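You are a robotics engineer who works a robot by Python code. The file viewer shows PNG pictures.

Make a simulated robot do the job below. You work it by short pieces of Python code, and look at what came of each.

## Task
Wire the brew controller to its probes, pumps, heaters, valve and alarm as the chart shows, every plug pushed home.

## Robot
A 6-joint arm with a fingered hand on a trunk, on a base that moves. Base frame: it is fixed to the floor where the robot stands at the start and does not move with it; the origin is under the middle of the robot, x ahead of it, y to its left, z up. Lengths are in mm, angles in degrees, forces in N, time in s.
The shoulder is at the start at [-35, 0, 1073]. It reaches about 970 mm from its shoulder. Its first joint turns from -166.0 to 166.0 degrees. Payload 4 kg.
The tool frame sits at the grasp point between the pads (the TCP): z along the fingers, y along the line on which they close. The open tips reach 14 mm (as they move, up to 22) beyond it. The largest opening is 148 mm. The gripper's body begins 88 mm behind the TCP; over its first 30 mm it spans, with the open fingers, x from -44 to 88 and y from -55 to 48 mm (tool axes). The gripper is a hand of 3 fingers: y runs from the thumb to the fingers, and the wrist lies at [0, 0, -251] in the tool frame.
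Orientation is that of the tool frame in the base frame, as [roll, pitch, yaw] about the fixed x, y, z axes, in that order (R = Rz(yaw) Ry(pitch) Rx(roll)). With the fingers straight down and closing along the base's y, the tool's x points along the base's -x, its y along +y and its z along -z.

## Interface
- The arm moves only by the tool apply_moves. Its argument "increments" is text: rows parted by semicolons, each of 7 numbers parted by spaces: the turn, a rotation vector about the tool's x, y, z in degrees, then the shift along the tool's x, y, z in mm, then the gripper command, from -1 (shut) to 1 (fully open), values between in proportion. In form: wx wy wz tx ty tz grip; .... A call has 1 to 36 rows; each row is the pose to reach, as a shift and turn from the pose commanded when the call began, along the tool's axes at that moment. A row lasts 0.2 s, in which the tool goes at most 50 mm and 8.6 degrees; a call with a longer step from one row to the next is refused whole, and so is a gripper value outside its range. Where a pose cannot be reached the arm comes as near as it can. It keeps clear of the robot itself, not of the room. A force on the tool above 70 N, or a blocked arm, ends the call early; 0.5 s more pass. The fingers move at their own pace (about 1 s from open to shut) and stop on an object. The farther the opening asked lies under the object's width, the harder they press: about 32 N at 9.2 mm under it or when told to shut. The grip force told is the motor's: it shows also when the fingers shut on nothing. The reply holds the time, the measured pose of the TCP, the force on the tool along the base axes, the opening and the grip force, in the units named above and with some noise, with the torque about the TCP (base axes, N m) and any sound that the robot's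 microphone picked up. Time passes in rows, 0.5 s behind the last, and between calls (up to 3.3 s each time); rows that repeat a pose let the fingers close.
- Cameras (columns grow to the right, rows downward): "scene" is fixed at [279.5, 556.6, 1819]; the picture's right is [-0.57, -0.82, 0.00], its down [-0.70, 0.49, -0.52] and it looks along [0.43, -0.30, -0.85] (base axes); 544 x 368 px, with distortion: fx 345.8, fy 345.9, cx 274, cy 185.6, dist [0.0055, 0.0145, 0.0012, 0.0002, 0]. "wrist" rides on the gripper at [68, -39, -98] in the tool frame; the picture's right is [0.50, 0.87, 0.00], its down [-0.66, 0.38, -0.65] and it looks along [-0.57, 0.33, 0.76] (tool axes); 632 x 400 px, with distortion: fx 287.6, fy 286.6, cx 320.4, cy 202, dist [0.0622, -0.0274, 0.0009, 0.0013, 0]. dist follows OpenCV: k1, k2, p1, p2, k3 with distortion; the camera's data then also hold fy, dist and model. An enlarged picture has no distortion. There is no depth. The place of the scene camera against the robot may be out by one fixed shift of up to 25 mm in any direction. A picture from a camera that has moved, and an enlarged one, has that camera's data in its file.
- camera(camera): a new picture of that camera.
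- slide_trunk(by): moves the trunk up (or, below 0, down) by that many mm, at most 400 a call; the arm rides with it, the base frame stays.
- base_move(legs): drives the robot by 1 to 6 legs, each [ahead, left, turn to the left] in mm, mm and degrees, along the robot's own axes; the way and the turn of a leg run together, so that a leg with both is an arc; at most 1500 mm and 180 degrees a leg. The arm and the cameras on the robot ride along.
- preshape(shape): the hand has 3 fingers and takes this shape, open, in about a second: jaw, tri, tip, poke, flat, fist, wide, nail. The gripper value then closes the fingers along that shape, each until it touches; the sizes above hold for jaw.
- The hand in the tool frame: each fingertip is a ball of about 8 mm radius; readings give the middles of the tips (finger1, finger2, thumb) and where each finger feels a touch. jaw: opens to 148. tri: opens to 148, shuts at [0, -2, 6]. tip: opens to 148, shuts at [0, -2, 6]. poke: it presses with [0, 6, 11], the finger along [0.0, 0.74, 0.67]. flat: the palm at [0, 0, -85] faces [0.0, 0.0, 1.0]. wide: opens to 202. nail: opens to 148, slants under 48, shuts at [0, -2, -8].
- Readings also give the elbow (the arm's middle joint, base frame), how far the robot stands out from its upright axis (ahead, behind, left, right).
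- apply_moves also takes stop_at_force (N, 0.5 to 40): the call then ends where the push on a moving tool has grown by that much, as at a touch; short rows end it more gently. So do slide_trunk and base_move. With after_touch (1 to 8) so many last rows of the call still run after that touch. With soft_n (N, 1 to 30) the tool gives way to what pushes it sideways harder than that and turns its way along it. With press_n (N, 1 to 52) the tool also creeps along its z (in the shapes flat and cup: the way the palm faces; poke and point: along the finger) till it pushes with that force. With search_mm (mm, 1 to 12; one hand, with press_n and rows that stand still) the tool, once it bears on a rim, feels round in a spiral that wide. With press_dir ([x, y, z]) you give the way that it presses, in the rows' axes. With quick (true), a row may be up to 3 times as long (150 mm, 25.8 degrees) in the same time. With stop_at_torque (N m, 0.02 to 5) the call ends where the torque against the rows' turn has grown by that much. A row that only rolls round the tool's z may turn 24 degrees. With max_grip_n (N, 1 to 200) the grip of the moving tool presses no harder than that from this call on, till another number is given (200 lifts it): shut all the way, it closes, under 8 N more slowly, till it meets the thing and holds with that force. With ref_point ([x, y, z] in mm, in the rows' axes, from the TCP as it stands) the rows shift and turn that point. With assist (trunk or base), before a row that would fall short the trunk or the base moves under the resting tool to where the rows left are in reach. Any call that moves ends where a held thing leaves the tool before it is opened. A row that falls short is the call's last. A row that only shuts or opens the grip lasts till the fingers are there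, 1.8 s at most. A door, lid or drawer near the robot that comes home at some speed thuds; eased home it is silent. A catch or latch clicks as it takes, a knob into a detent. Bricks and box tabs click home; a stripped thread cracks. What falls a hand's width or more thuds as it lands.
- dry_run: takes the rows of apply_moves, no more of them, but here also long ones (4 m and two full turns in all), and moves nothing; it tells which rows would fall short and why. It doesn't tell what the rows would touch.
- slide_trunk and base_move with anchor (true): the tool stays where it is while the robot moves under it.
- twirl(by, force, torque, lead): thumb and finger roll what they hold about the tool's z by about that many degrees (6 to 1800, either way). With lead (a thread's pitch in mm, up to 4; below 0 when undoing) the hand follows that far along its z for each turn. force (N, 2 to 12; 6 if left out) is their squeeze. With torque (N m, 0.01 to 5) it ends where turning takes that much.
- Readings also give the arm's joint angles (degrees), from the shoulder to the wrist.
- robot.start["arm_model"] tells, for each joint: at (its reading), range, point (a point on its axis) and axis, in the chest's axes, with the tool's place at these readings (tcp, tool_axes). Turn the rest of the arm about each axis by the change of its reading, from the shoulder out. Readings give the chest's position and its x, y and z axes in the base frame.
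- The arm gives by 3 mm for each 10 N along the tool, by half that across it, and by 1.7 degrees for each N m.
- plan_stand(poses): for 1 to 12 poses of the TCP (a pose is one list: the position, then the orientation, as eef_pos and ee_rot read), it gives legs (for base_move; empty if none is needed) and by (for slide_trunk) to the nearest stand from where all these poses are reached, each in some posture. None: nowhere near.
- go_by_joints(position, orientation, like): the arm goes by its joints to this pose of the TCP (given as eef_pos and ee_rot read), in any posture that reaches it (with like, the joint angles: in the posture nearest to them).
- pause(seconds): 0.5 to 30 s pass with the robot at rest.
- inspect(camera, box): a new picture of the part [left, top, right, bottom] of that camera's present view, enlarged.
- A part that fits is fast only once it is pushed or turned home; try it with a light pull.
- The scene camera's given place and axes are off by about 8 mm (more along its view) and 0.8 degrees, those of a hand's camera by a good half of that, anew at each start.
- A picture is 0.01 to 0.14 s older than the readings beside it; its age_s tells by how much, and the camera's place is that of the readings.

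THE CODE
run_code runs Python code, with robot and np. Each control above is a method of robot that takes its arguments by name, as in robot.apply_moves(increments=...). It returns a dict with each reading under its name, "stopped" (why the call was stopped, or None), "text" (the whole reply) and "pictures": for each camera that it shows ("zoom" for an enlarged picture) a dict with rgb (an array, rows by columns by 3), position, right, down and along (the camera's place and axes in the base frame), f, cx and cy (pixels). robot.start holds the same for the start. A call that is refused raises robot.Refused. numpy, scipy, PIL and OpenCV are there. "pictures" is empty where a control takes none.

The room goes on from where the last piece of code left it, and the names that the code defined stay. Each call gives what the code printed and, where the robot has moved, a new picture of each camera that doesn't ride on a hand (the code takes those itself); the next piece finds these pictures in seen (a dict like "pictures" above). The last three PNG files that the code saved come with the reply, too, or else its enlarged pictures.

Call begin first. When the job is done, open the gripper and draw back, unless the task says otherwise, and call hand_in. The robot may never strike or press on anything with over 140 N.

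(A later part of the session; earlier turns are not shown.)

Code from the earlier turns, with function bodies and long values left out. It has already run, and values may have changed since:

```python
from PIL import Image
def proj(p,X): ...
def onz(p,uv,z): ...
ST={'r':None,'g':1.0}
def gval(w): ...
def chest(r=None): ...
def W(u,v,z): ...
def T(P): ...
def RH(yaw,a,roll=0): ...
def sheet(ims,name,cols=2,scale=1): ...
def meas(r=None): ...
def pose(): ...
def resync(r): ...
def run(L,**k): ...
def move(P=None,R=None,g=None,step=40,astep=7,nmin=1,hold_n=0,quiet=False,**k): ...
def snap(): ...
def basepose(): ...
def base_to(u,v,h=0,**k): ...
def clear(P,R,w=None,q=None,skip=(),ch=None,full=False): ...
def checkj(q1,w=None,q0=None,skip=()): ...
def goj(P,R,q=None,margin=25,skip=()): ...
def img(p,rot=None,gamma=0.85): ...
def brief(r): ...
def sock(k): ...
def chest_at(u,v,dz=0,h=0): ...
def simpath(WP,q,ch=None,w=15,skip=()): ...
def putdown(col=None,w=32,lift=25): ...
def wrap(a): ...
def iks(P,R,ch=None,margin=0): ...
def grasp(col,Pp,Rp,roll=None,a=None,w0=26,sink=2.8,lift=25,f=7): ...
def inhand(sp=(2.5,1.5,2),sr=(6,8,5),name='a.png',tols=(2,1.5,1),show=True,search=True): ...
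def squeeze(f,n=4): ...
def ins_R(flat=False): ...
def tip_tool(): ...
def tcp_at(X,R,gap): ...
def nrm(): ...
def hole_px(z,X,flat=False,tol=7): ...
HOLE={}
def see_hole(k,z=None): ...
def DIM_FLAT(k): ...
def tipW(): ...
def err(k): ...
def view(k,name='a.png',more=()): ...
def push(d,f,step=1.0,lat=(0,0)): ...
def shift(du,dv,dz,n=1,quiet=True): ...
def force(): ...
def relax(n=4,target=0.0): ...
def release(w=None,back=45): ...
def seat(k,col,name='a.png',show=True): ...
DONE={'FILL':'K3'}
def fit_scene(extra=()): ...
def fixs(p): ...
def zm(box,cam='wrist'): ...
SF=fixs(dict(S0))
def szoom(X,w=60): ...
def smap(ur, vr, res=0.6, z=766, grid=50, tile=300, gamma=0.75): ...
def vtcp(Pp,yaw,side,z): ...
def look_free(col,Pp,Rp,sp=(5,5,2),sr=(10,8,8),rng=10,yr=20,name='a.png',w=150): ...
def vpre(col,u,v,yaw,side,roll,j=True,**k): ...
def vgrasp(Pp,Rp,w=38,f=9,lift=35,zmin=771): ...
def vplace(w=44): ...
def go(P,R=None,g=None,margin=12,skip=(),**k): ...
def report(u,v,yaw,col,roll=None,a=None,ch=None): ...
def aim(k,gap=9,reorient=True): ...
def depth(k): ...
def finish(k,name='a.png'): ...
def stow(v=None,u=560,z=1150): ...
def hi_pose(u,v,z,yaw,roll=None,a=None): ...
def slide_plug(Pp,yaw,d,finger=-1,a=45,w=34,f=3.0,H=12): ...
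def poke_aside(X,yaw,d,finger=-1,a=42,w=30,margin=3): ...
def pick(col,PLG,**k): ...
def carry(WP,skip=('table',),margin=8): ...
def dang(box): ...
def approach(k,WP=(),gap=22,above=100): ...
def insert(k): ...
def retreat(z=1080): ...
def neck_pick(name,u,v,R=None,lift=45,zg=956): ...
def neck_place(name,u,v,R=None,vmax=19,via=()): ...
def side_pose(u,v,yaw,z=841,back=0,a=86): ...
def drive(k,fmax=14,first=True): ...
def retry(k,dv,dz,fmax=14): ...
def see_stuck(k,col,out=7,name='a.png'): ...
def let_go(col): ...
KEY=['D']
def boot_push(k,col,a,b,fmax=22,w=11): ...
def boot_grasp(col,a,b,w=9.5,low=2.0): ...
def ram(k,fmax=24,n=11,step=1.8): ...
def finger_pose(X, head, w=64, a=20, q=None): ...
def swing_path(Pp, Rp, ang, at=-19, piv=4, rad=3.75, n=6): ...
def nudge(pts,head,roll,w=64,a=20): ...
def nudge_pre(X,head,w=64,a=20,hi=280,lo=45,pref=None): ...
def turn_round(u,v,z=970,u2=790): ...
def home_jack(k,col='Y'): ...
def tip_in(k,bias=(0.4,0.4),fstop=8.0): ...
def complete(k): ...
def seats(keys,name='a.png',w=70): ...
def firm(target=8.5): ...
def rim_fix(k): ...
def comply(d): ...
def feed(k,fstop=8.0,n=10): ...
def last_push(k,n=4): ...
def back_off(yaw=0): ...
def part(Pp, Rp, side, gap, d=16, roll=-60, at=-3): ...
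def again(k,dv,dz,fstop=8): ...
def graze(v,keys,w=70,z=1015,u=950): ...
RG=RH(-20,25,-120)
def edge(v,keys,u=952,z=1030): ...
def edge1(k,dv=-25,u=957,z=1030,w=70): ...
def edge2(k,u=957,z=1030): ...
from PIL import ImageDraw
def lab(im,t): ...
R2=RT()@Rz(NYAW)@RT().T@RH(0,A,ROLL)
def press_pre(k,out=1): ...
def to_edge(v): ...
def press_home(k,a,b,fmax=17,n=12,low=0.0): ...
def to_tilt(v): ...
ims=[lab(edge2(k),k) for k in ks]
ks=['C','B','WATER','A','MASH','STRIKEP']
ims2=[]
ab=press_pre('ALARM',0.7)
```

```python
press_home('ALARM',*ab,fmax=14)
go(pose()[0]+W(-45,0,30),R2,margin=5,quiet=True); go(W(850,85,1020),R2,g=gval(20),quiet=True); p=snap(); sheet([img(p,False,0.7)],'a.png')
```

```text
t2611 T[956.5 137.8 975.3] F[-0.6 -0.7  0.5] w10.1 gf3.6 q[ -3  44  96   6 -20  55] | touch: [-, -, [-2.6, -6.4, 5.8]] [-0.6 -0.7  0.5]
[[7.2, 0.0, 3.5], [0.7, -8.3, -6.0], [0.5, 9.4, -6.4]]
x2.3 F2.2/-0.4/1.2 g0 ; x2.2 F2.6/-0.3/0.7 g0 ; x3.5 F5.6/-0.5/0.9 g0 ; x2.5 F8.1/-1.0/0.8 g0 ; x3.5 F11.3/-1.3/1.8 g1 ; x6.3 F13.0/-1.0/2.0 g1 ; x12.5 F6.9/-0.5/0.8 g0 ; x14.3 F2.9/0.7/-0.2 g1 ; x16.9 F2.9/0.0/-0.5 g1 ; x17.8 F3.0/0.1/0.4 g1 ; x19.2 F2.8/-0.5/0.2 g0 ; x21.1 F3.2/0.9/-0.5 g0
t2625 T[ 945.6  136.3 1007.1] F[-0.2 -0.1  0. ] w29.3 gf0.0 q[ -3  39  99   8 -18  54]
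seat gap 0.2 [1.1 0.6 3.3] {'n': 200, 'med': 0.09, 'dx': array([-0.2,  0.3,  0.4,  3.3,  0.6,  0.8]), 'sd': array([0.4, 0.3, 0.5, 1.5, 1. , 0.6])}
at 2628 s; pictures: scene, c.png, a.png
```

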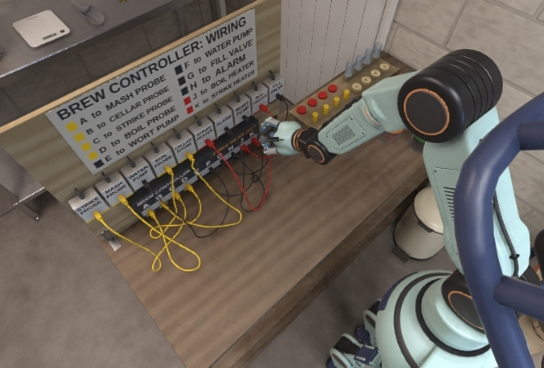

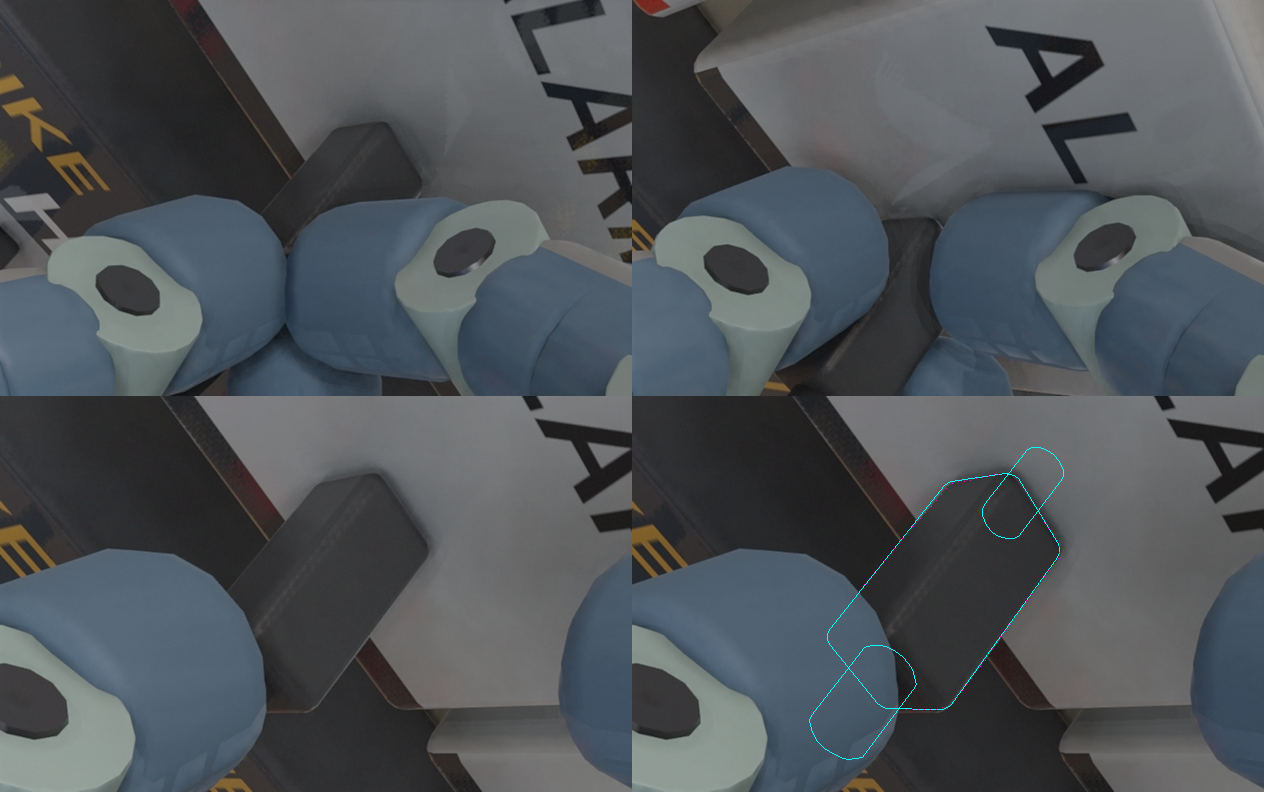

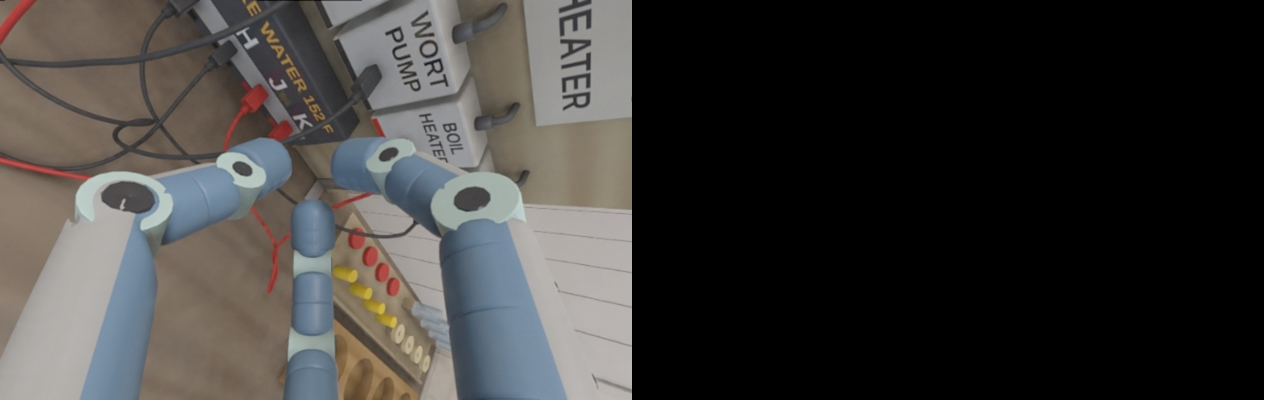

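```python
X=sock('J'); HOLE['J']=X; KEY[0]='J'
go(W(905,102,1000),R2,g=gval(8),margin=6,quiet=True)
r=move(W(925,100,885),R2,step=8,stop_at_force=4)
r=move(X+W(-52,0,27),R2,g=gval(28),step=6,stop_at_force=4,hold_n=2)
ab=see_stuck('J','R',0.9,name='b.png'); p=snap(); sheet([img(p,False,0.7)],'a.png')
```

```text
t2634 T[924.9 101.4 885.8] F[0.3 0.4 1. ] w7.5 gf0.0 q[  1  52 100  -2 -32  61]
t2636 T[943.2  81.4 857.3] F[0.6 0.7 0.5] w27.6 gf0.1 q[  3  58  94  -4 -31  62]
stuck [-13.    -2.74  -1.83] [ 3.3 -1.4 -0. ] {'n': 301, 'med': 0.1, 'dx': array([ 1.6, -2.7, -1.8, -0. , -1.4,  3. ]), 'sd': array([0.4, 0.3, 0.5, 1.3, 1. , 0.6])} tip [10.3  -1.4  -1.24]
at 2637 s; pictures: scene, b.png, a.png
```

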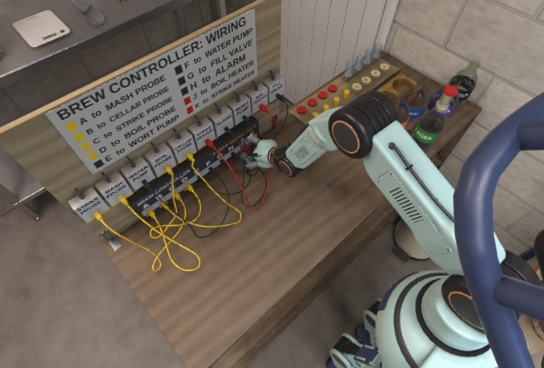

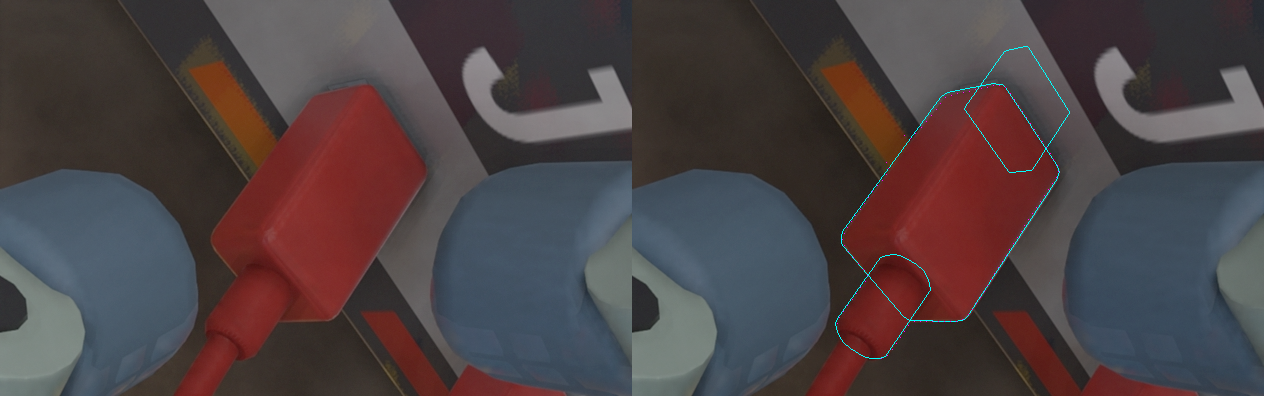

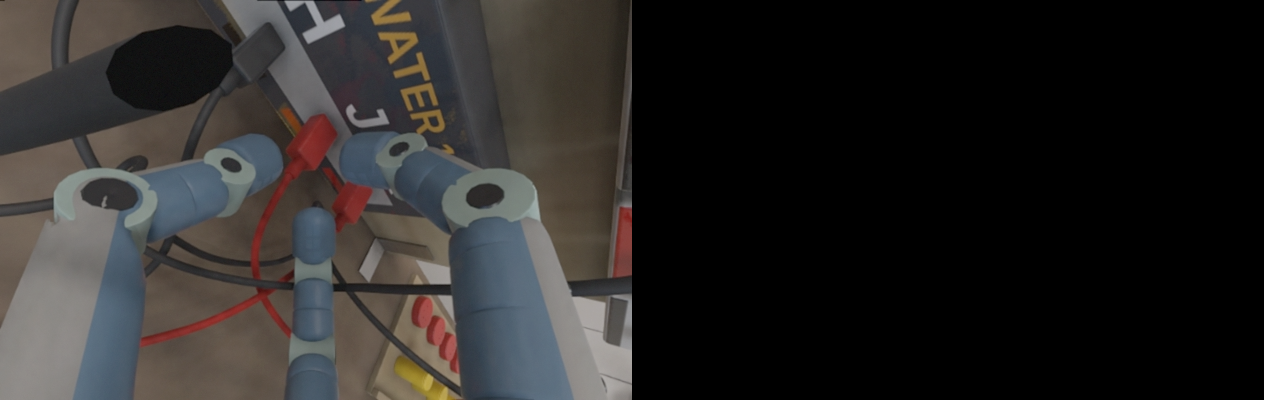

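```python
press_home('J',*ab,fmax=14,n=7)
r=move(W(915,100,900),R2,g=gval(10),step=8,stop_at_force=4); r=move(W(880,102,1000),R2,step=10,stop_at_force=4)
go(W(840,95,1050),R2,quiet=True); P=W(850,95,1075); goj(P,RG,[q for q in iks(P,RG) if q[4]>0][0])
ks=['BOILH','K','WORT','J','ALARM','H']; sheet([lab(edge2(k),k) for k in ks],'a.png')
```

```text
t2640 T[959.4  77.2 839.1] F[-0.3  0.8  2.3] w29.6 gf0.1 q[  3  61  89  -6 -29  64] | stopped in row 4: force
t2644 T[914.6  99.6 900.2] F[ 0.5 -0.3  0. ] w10.3 gf0.0 q[  1  50 103  -3 -33  62]
t2648 T[876.4 100.  998.7] F[-0.3 -0.1  0.7] w10.3 gf0.1 q[  1  34 114  -3 -28  62]
goj [ -3.  26.  92. -17.  34.  95.] (115.7, 'panel') t2651 T[ 850.3   94.5 1074.2] F[-0.7 -0.  -0.1] w10.3 gf0.0 q[ -3  26  92 -17  34  94]
at 2660 s; pictures: scene, a.png
```

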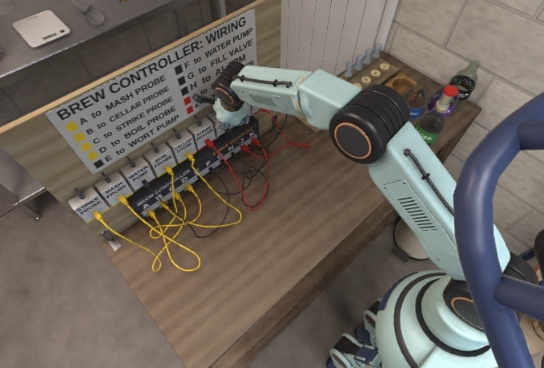

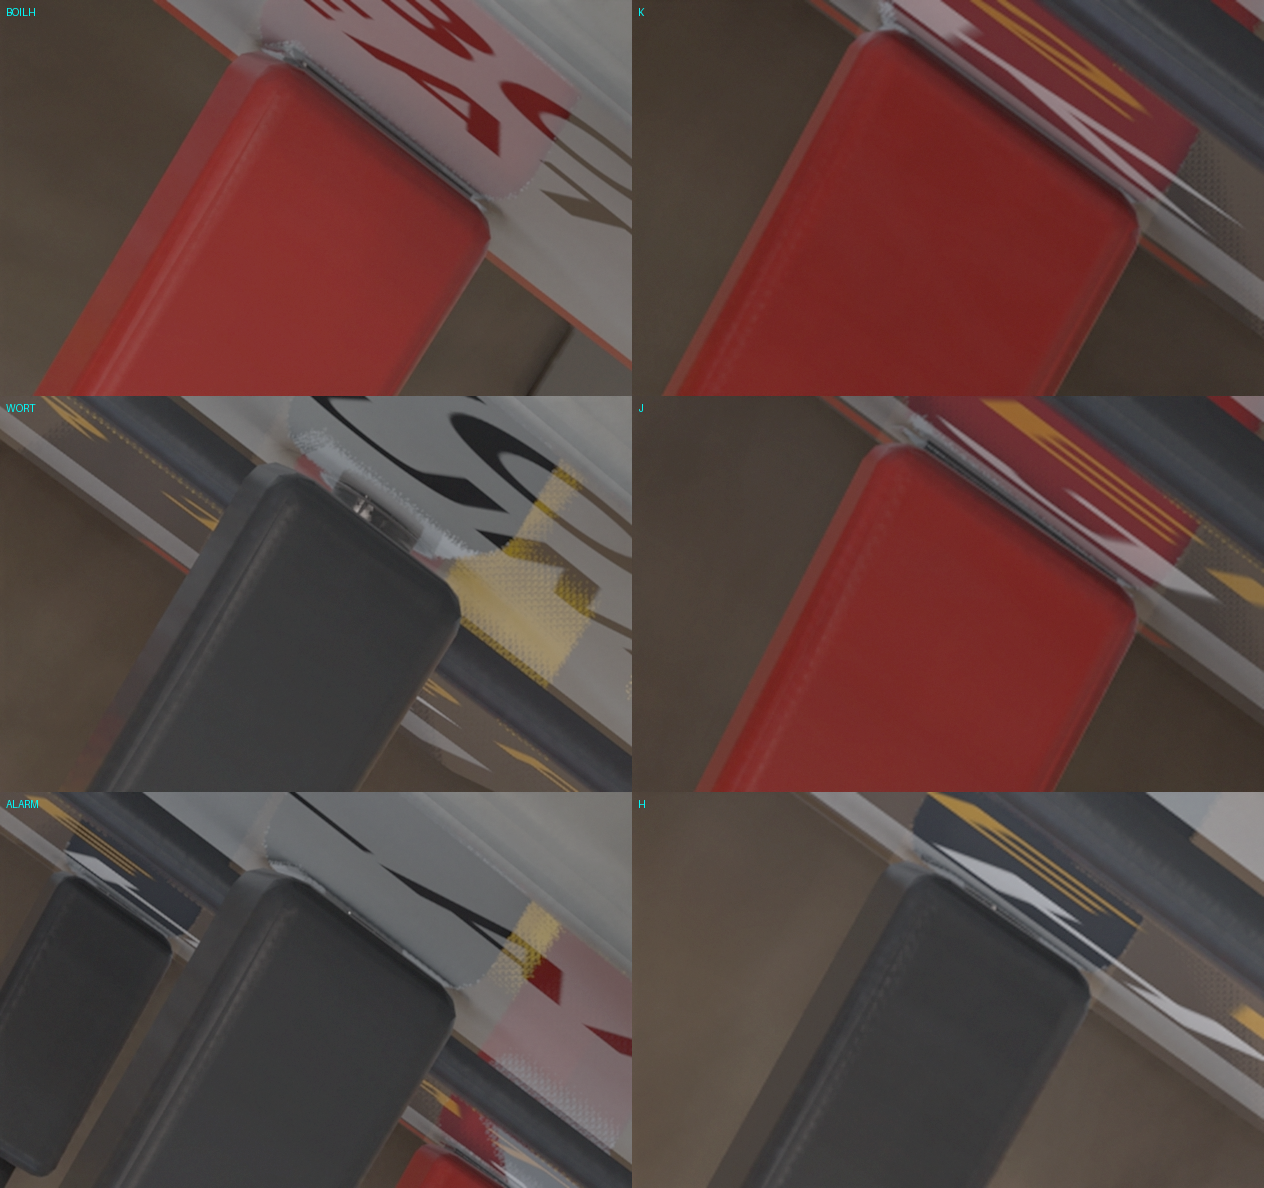

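```python
to_tilt(70); ab=press_pre('WORT',2.0)
def press_home(k,a,b,fmax=15,n=9,low=1.0,xmax=8):
    col=DONE[k]
    if not boot_grasp(col,a,b,low=low): return False
    im0=img(zm([222,90,412,210]),False,0.7); log=[]; P0=meas()[0]; peak=0
    for i in range(n):
        f=force()
        if np.hypot(f[1],f[2])>1.3: shift(0,*np.clip(f[1:]*0.25,-0.7,0.7),n=0)
        r=shift(1.8,0,0,n=2); f=force(); h='heard' in r['text']; x=(meas()[0]-P0)@nrm(); peak=max(peak,-f[0])
        log.append('x%.1f F%.1f/%.1f/%.1f g%.0f%s'%(x,-f[0],f[1],f[2],r['grip_force'],' SNAP' if h else ''))
        if r['stopped'] or -f[0]>fmax or x>xmax: break
    print(' ; '.join(log)); im1=img(zm([222,90,412,210]),False,0.7)
    relax(target=-2.5); release(); sheet([im0,im1]+seat(k,col,show=False),'c.png'); return True
press_home('WORT',*ab,fmax=14)
```

```text
goj [  5.  25. 121. -10. -26.  67.] (114.2, 'panel') t2663 T[ 839.4   69.9 1040.1] F[-0.5  0.4  0.1] w10.3 gf0.0 q[  5  25 121 -10 -26  67]
stuck [-17.18   0.36   1.06] [ 0.1 -2.6 -1.6] {'n': 270, 'med': 0.11, 'dx': array([-1.6,  0.4,  1.1, -1.6, -2.6, -0.2]), 'sd': array([0.5, 0.4, 0.7, 1.2, 1.3, 0.7])} tip [5.89 0.41 2.12]
t2670 T[956.2  63.4 974.4] F[-0.4  0.1  0.4] w8.2 gf2.5 q[  5  44  96 -14 -20  70] | touch: [-, -, [-2.1, -4.3, 6.9]] [-0.4  0.1  0.4]
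[[7.9, 0.4, 4.5], [1.0, -6.9, -6.2], [1.5, 7.3, -6.4]]
x1.8 F0.8/-0.1/0.6 g1 ; x4.3 F2.3/0.1/0.7 g0 ; x2.6 F5.2/0.0/1.4 g0 ; x3.6 F8.6/-0.1/1.0 g0 ; x4.1 F12.0/0.3/1.6 g1 ; x5.1 F13.2/0.5/2.8 g1 ; x6.2 F16.4/0.8/1.8 g0
t2682 T[ 927.7   64.2 1007.6] F[-0.4 -0.2 -0.3] w29.0 gf0.1 q[  5  37 103 -14 -20  70]
seat gap 1.8 [-1.6 -0.7 -2.5] {'n': 276, 'med': 0.1, 'dx': array([-1.8,  1.1,  0.4, -2.6, -0.6, -1.9]), 'sd': array([0.4, 0.3, 0.5, 1. , 1. , 0.4])}
at 2683 s; pictures: scene, b.png, c.png
```

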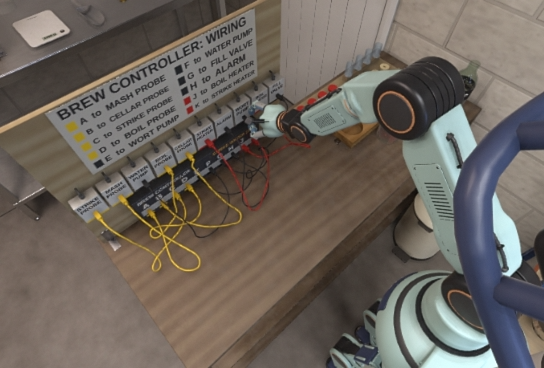

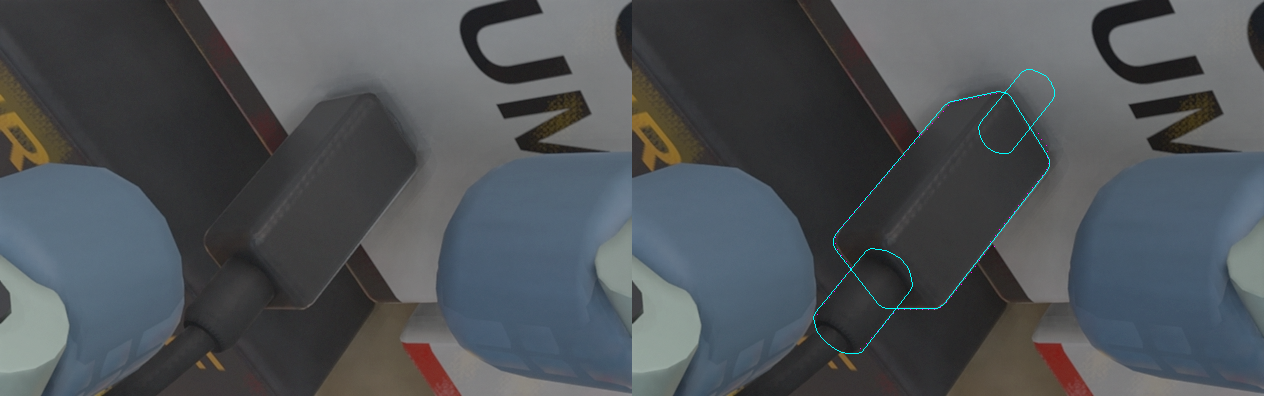

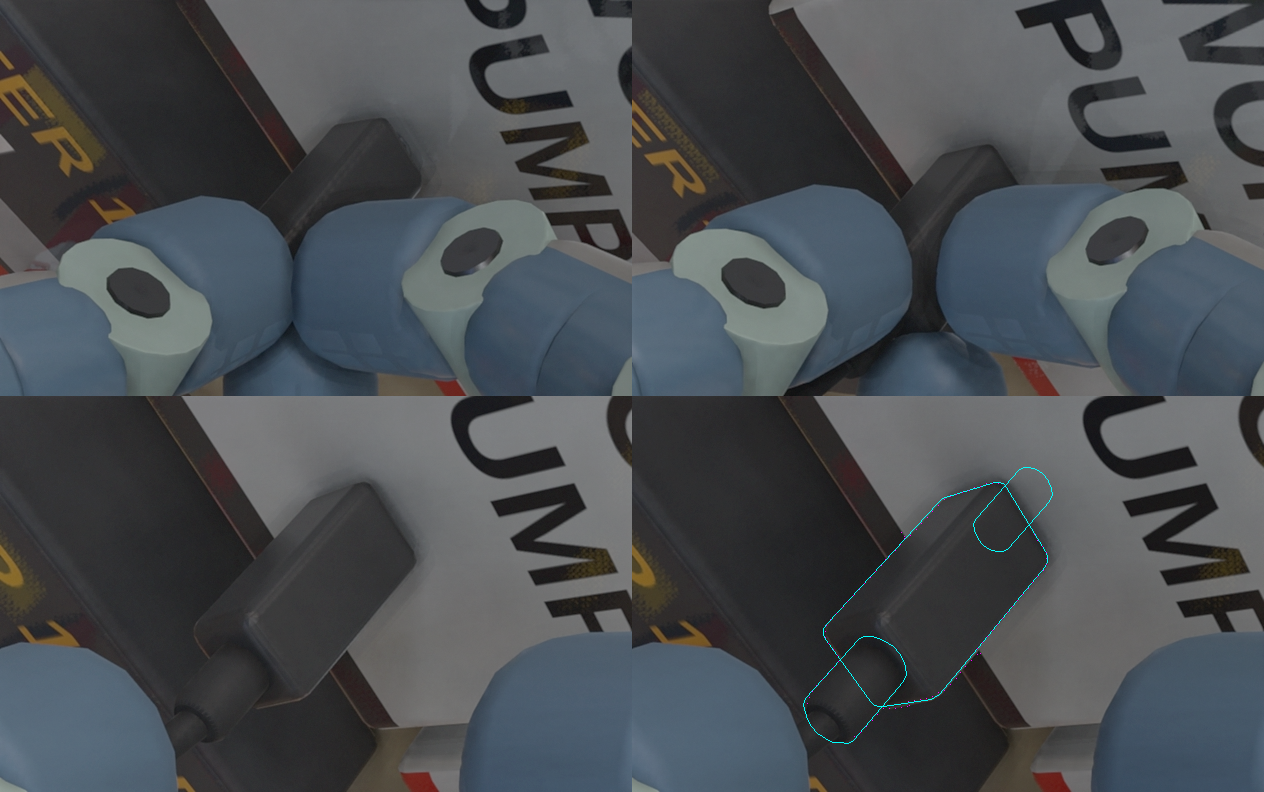

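```python
to_edge(45); ks=['WORT','G','STRIKEH','E']; sheet([lab(edge2(k),k) for k in ks],'a.png')
go(W(820,150,1100),RG,quiet=True); stow(v=-200); smap((520,1010),(-280,660),0.62).save('b.png')
```

```text
goj [  3.  26.  92. -13.  33.  86.] (121.9, 'panel') t2686 T[ 850.8   44.6 1076.9] F[-0.1  0.6 -0.5] w28.9 gf0.0 q[  3  26  92 -12  33  86]
goj [ 43.  11. 100.   4.  65.  15.] (158.7, 'board') t2698 T[ 559.2 -199.5 1150.7] F[-0.3 -0.3  0.5] w10.5 gf0.0 q[ 44  12 100   4  65  14]
at 2698 s; pictures: scene, a.png, b.png
```

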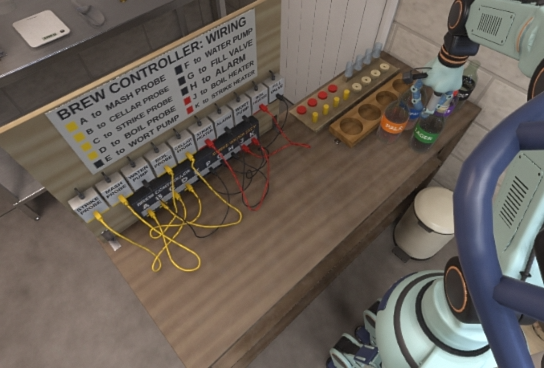

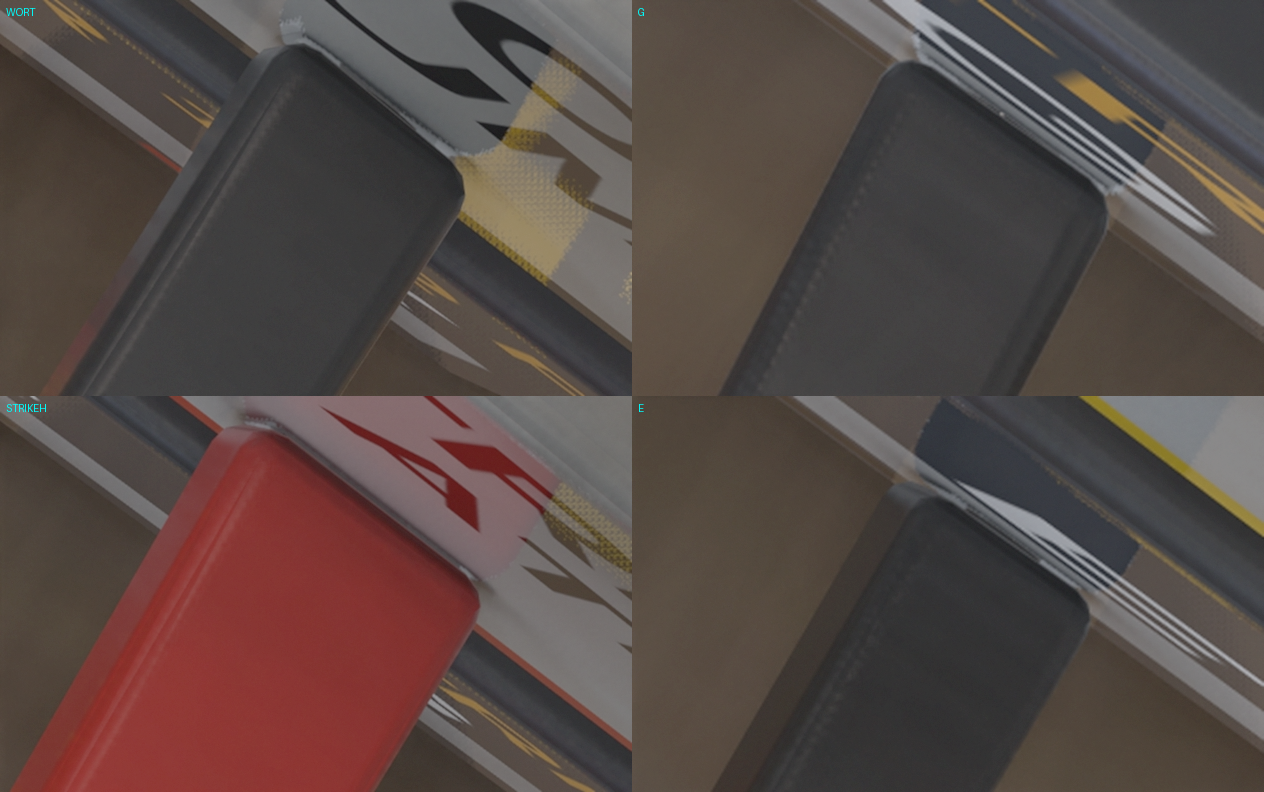

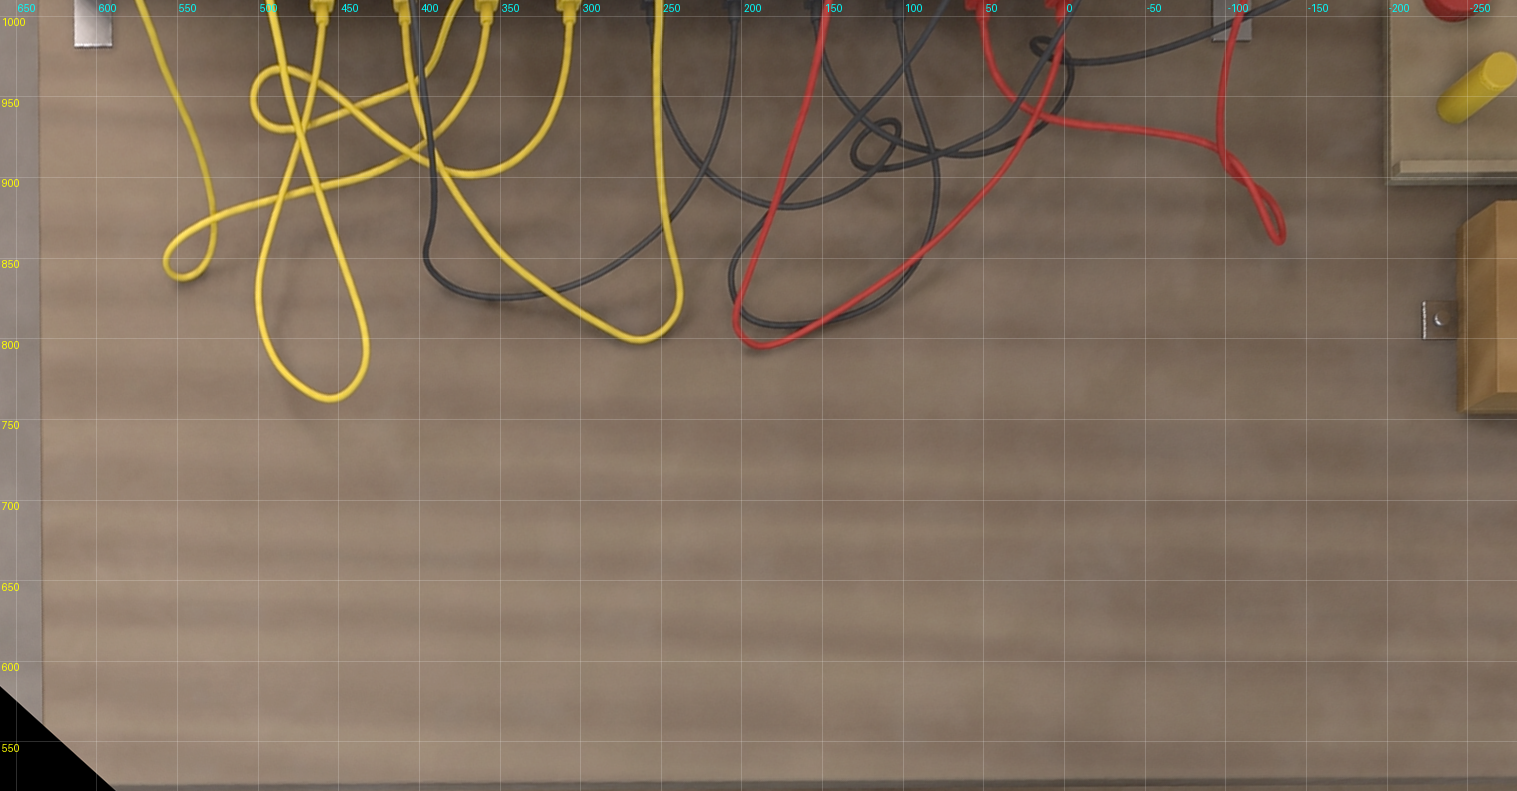

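```python
print(basepose(), chest()[0], list(robot.start.keys()))
s0=robot.start['pictures']['scene']['rgb']; Image.fromarray(s0).resize((1088,736),Image.LANCZOS).save('a.png')
ch=chest_at(100,-40,-170)
for (u,v,z,bk) in ((595,-448,1000,160),(595,-448,865,130),(595,-448,865,0),(595,-448,842,0),(586,-250,878,0),(586,-50,878,0),(640,20,878,0)):
    P,R=side_pose(u,v,0,z,bk); print((u,v,z,bk),[(q.round().astype(int).tolist(),clear(P,R,148,q,skip=('lager',),ch=ch,full=True)) for q in iks(P,R,ch)])
ch=chest_at(100,325,-170)
for (u,v,z,bk) in ((640,369,878,0),(700,369,843,0),(830,369,843,0),(830,369,865,160)):
    P,R=side_pose(u,v,0,z,bk); print((u,v,z,bk),[(q.round().astype(int).tolist(),clear(P,R,110,q,skip=('lager',),ch=ch,full=True)) for q in iks(P,R,ch)])
```

```text
(np.float64(225.4860397637715), np.float64(106.98568068508457), -0.10000000000000053) [ 170.3  129.8 1162.4] ['stopped', 'text', 't', 'eef_pos', 'ee_rot', 'ft_force', 'torque', 'grip_width', 'grip_force', 'shape', 'fingertips', 'joint angles', 'elbow', 'trunk travel left (down, up)', 'robot x, y, heading', 'stands out', 'chest position', 'chest axes', 'pictures', 'arm_model']
(595, -448, 1000, 160) [([77, 30, 117, 101, 84, -58], {}), ([77, 30, 117, -79, -84, 122], {})]
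(595, -448, 865, 130) [([72, 48, 113, 107, 85, -73], {}), ([72, 48, 113, -73, -85, 107], {})]
(595, -448, 865, 0) [([58, 51, 102, 119, 77, -67], {'table': 25, 'pale': 45, 'wheat': 48, 'amber': 50}), ([58, 51, 102, -61, -77, 113], {'table': 25, 'pale': 45, 'wheat': 48, 'amber': 50})]
(595, -448, 842, 0) [([58, 54, 101, 120, 78, -69], {'table': 2, 'pale': 45, 'wheat': 40, 'amber': 47}), ([58, 54, 101, -60, -78, 111], {'table': 2, 'pale': 45, 'wheat': 40, 'amber': 47})]
(586, -250, 878, 0) [([42, 39, 134, 138, 86, -86], {'table': 38}), ([42, 39, 134, -42, -86, 94], {'table': 38})]
(586, -50, 878, 0) []
(640, 20, 878, 0) [([-7, 37, 140, 7, -88, 90], {'table': 38})]
(640, 369, 878, 0) [([-4, 37, 140, 4, -88, 90], {'table': 54})]
(700, 369, 843, 0) [([-4, 45, 128, 4, -83, 90], {'table': 19})]
(830, 369, 843, 0) [([-3, 51, 103, 3, -65, 89], {'table': 19})]
(830, 369, 865, 160) [([-4, 40, 134, 4, -85, 90], {'table': 41})]
at 2698 s; pictures: a.png
```

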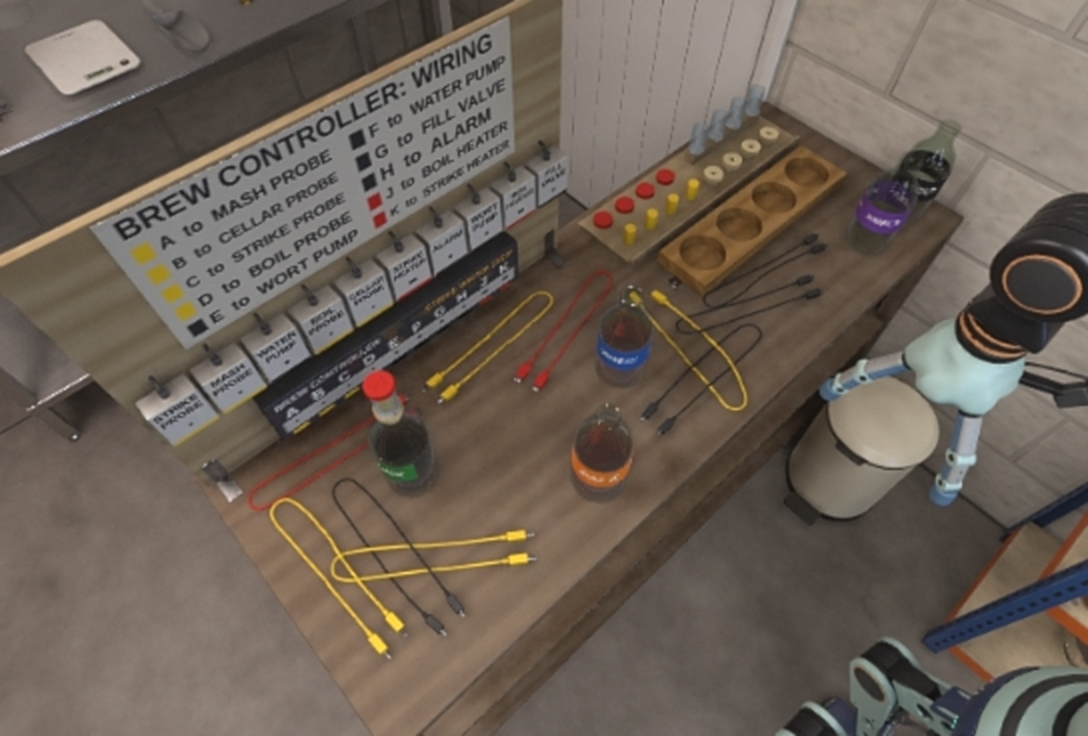

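```python
print('post foot',T(onz(SF,np.array([465.,322.]),0)))
for z in (300,600,900): print(z,T(onz(SF,np.array([540.,296.]),z)).round(), T(onz(SF,np.array([520.,258.]),z)).round())
P=W(430,-200,1150); R=RH(0,0,-120)
p=snap(); sheet([img(p,False),img(zm([420,200,544,368],'scene'),False)],'a.png'); print(ST['r'].get('stands out'))
```

```text
post foot [ -29.72 -406.95    0.  ]
300 [-118. -579.  300.] [  17. -677.  300.]
600 [ -24. -359.  600.] [  84. -437.  600.]
900 [  69. -139.  900.] [ 151. -197.  900.]
[398.0, 260.0, 346.0, 364.0]
at 2699 s; pictures: scene, a.png
```

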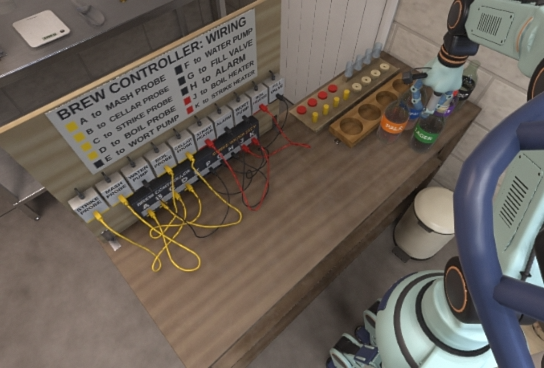

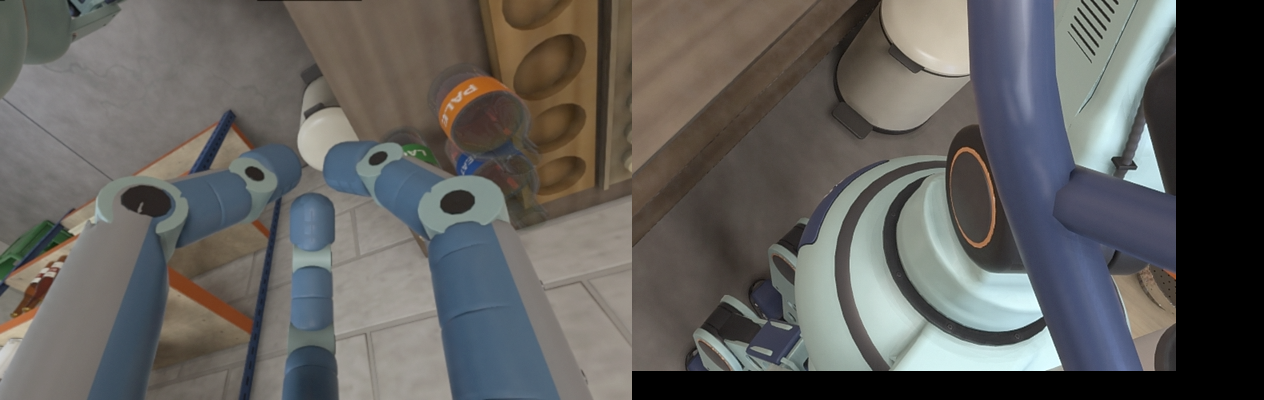

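```python
base_to(100,107); base_to(100,-35)
r=resync(robot.slide_trunk(by=-170,anchor=True)); print(brief(r),r['trunk travel left (down, up)'])
P,R=side_pose(595,-448,0,950,175); S=[q for q in iks(P,R) if q[4]<0]; print(S, checkj(S[0])); goj(P,R,S[0])
go(*side_pose(595,-448,0,868,130),g=1.0,skip=(),quiet=True); p=snap(); sheet([img(p,False)],'a.png')
```

```text
base [ 96.1 111.7  -0.2] None t2700 T[ 435.6 -198.7 1150.2] F[ 0.1 -0.  -0.6] w10.5 gf0.1 q[ 44  12 100   4  65  15]
base [104.6 -36.2  -0.1] None t2703 T[ 438.9 -342.5 1151.4] F[-0.6  0.5  0.2] w10.5 gf0.1 q[ 44  12 100   4  65  15]
t2707 T[ 439.3 -342.5 1151. ] F[-0.  -0.9  0.1] w10.5 gf0.0 q[48  8 69  9 95 13] [-138.0, 179.0]
[array([ 76.21,  34.99, 116.41, -74.22, -90.1 , 117.71])] (97.6, 'wall')
goj [ 76.  35. 116. -74. -90. 118.] (97.6, 'wall') t2711 T[ 420.9 -467.4  949.4] F[0. 0. 0.] w10.5 gf0.0 q[ 76  35 116 -74 -90 118]
at 2712 s; pictures: scene, a.png
```

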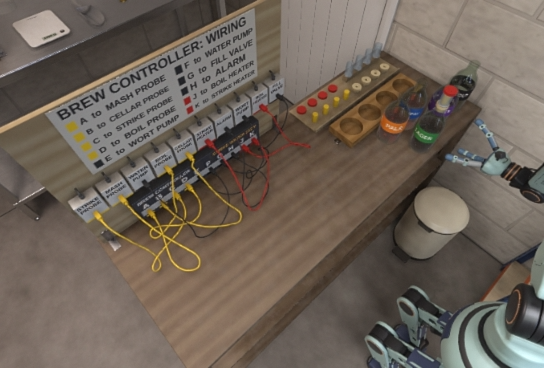

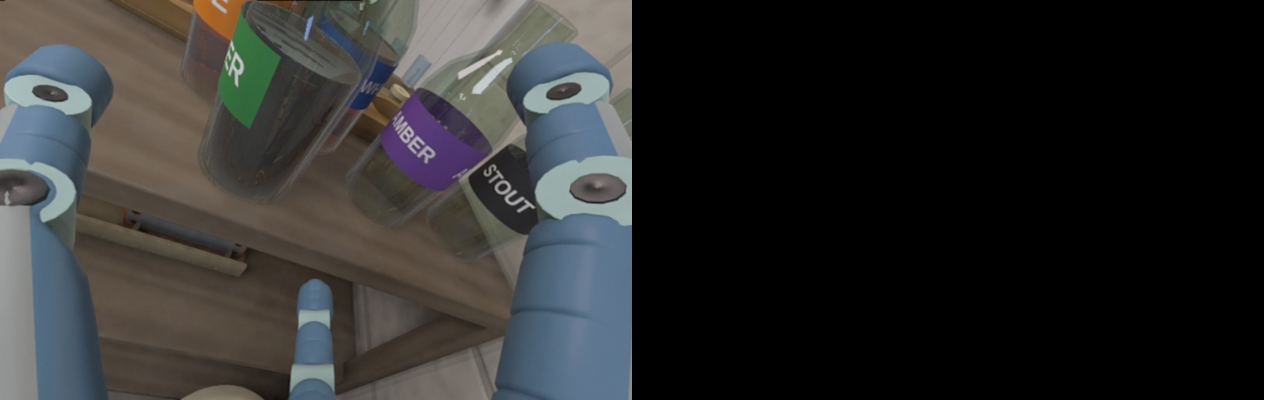

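```python
def ring(p,c,r,z,im,sc=1,col=(0,255,255)):
    th=np.linspace(0,2*np.pi,60); X=np.array([W(c[0]+r*np.cos(t),c[1]+r*np.sin(t),z) for t in th]); px=proj(p,X)*sc
    ImageDraw.Draw(im).line([tuple(q) for q in px],fill=col,width=1)
p=snap(); im=Image.fromarray(p['rgb']).resize((1264,800),Image.LANCZOS)
for z in (760,885): ring(p,(595,-448),41,z,im,2)
ring(p,(700,-398),41,760,im,2,(255,255,0)); ring(p,(630,-605),41,760,im,2,(255,0,255))
im.save('a.png')
```

```text
at 2713 s; pictures: scene, a.png
```

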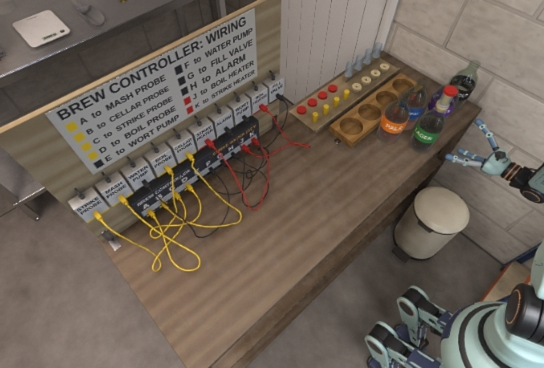

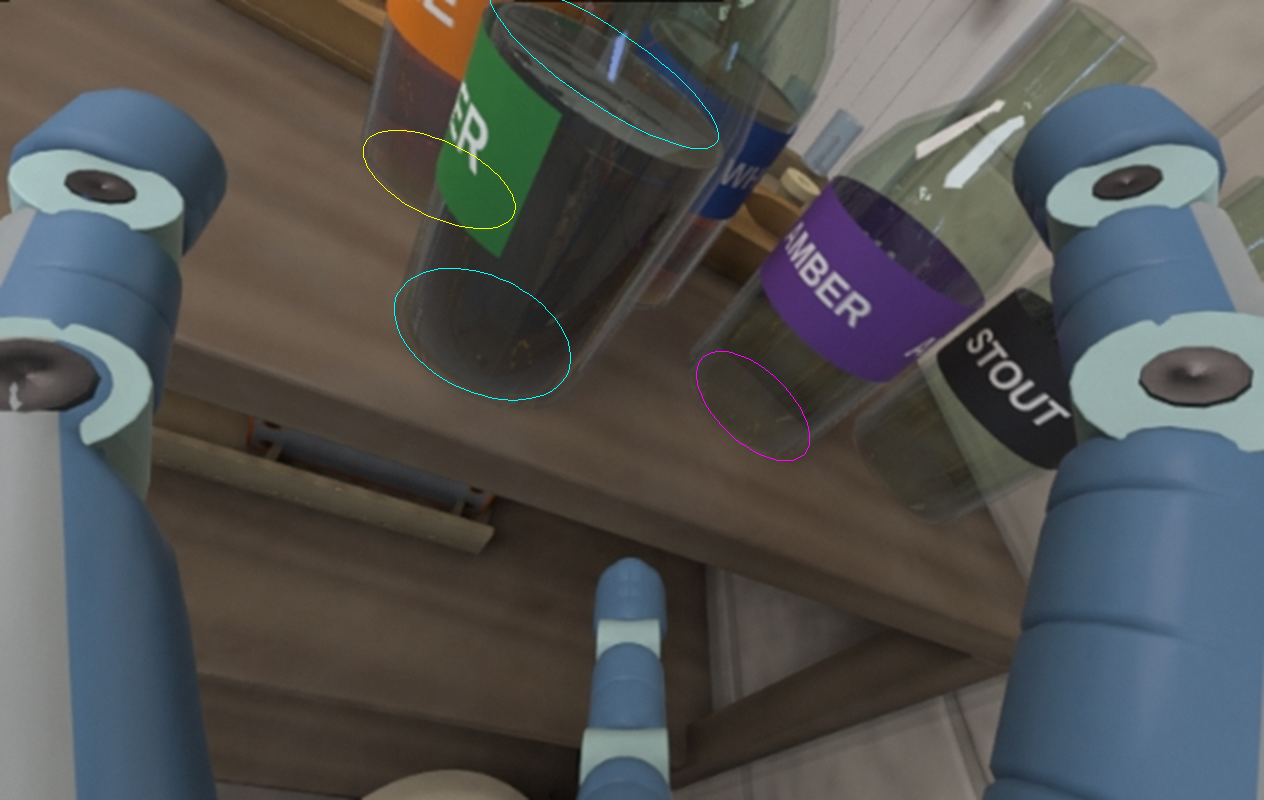

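```python
r=move(*side_pose(594,-450,0,865,0),step=8,stop_at_force=2)
if not r['stopped']:
    P,R=side_pose(594,-450,0,845,0); move(P,R,g=gval(138),step=4,stop_at_force=2)
    P,R=pose(); r=run([(P,R,gval(w)) for w in (134,130,127,124,121,118,115,112,108,104,98,90,80,60,0,0)],max_grip_n=200); print(brief(r))
    r=move(P+[0,0,8],R,step=2,hold_n=3); print(T(r['mean force']),r['torque'])
p=snap(); sheet([img(p,False),img(zm([380,60,490,170],'scene'),False)],'a.png')
```

```text
t2719 T[ 597.  -469.3  866. ] F[ 0.1  0.7 -0.1] w148.0 gf0.1 q[ 56  48  99 -56 -79 117]
t2720 T[ 595.9 -467.4  859.5] F[ 0.6 -0.2 -0.7] w129.2 gf0.1 q[ 56  49  99 -56 -79 116] | stopped in row 4: force
t2725 T[ 595.9 -467.6  861.5] F[0.9 0.5 0.7] w90.0 gf31.6 q[ 56  49  99 -56 -79 116] | touch: [[41.2, 24.8, 2.6], [-40.5, 26.4, 1.5], [0.0, -58.0, -8.0]]
t2727 T[ 597.9 -469.4  865.3] F[-0.3 -1.  -8.1] w90.6 gf32.0 q[ 56  48  99 -56 -79 117] | touch: [[36.8, 24.9, 2.6], [-43.9, 22.2, 4.9], [-0.2, -59.8, -10.1]]
[-0.28 -0.98 -8.09] [-0.32, -0.13, -0.02]
at 2727 s; pictures: scene, a.png
```

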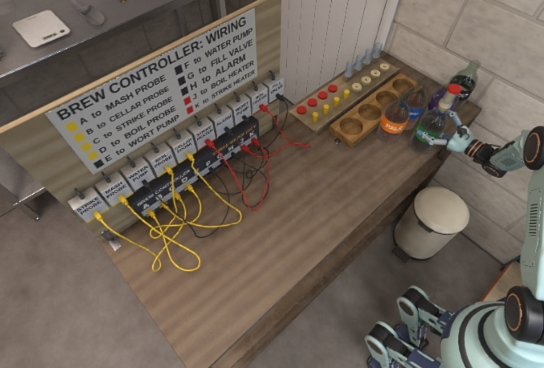

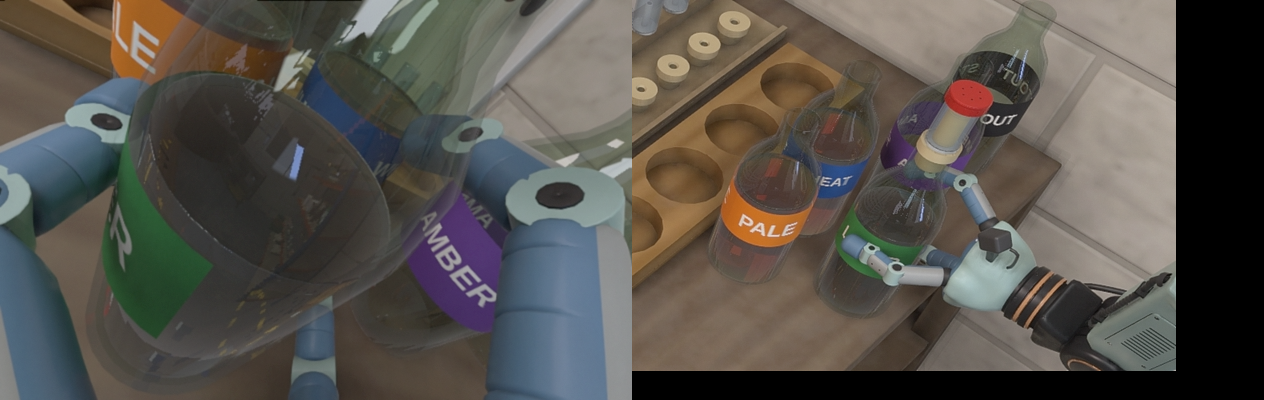

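```python
def set_down(dz=-16):
    P,R=pose(); r=move(P+[0,0,dz],R,step=1.5,stop_at_force=4)
    for i in range(8):
        f=T(ST['r'].get('mean force',ST['r']['ft_force']))
        if f[2]>-1.5 and i>0: break
        P,R=pose(); move(P+W(0.15*f[0],0.15*f[1],np.clip(0.22*f[2],-1.3,0)),R,hold_n=2,quiet=True)
    print(brief(ST['r']),ST['r']['torque'])
set_down()
P,R=pose(); r=run([(P,R,gval(w)) for w in (80,86,90,94,98,102,106,110,114,118,122,127,132,136,136)]); print(brief(r))
p=snap(); sheet([img(p,False),img(zm([380,60,490,170],'scene'),False)],'a.png')
```

```text
t2729 T[ 596.9 -467.2  865.5] F[0.5 1.1 1.1] w90.0 gf31.9 q[ 56  48  99 -56 -79 116] | touch: [[36.6, 23.6, 2.9], [-44.1, 22.9, 4.6], [0.0, -61.0, -9.5]] | stopped in row 5: force
t2730 T[ 597.4 -468.4  865.8] F[1.4 0.7 0.4] w90.0 gf32.6 q[ 56  48  99 -56 -79 117] | touch: [[37.1, 23.5, 3.3], [-43.4, 21.8, 5.2], [0.1, -60.8, -10.0]] [-0.25, -0.03, 0.01]
t2734 T[ 597.4 -468.3  865.6] F[ 0.2  1.8 -0.1] w135.4 gf0.0 q[ 56  48  99 -56 -79 117]
at 2734 s; pictures: scene, a.png
```

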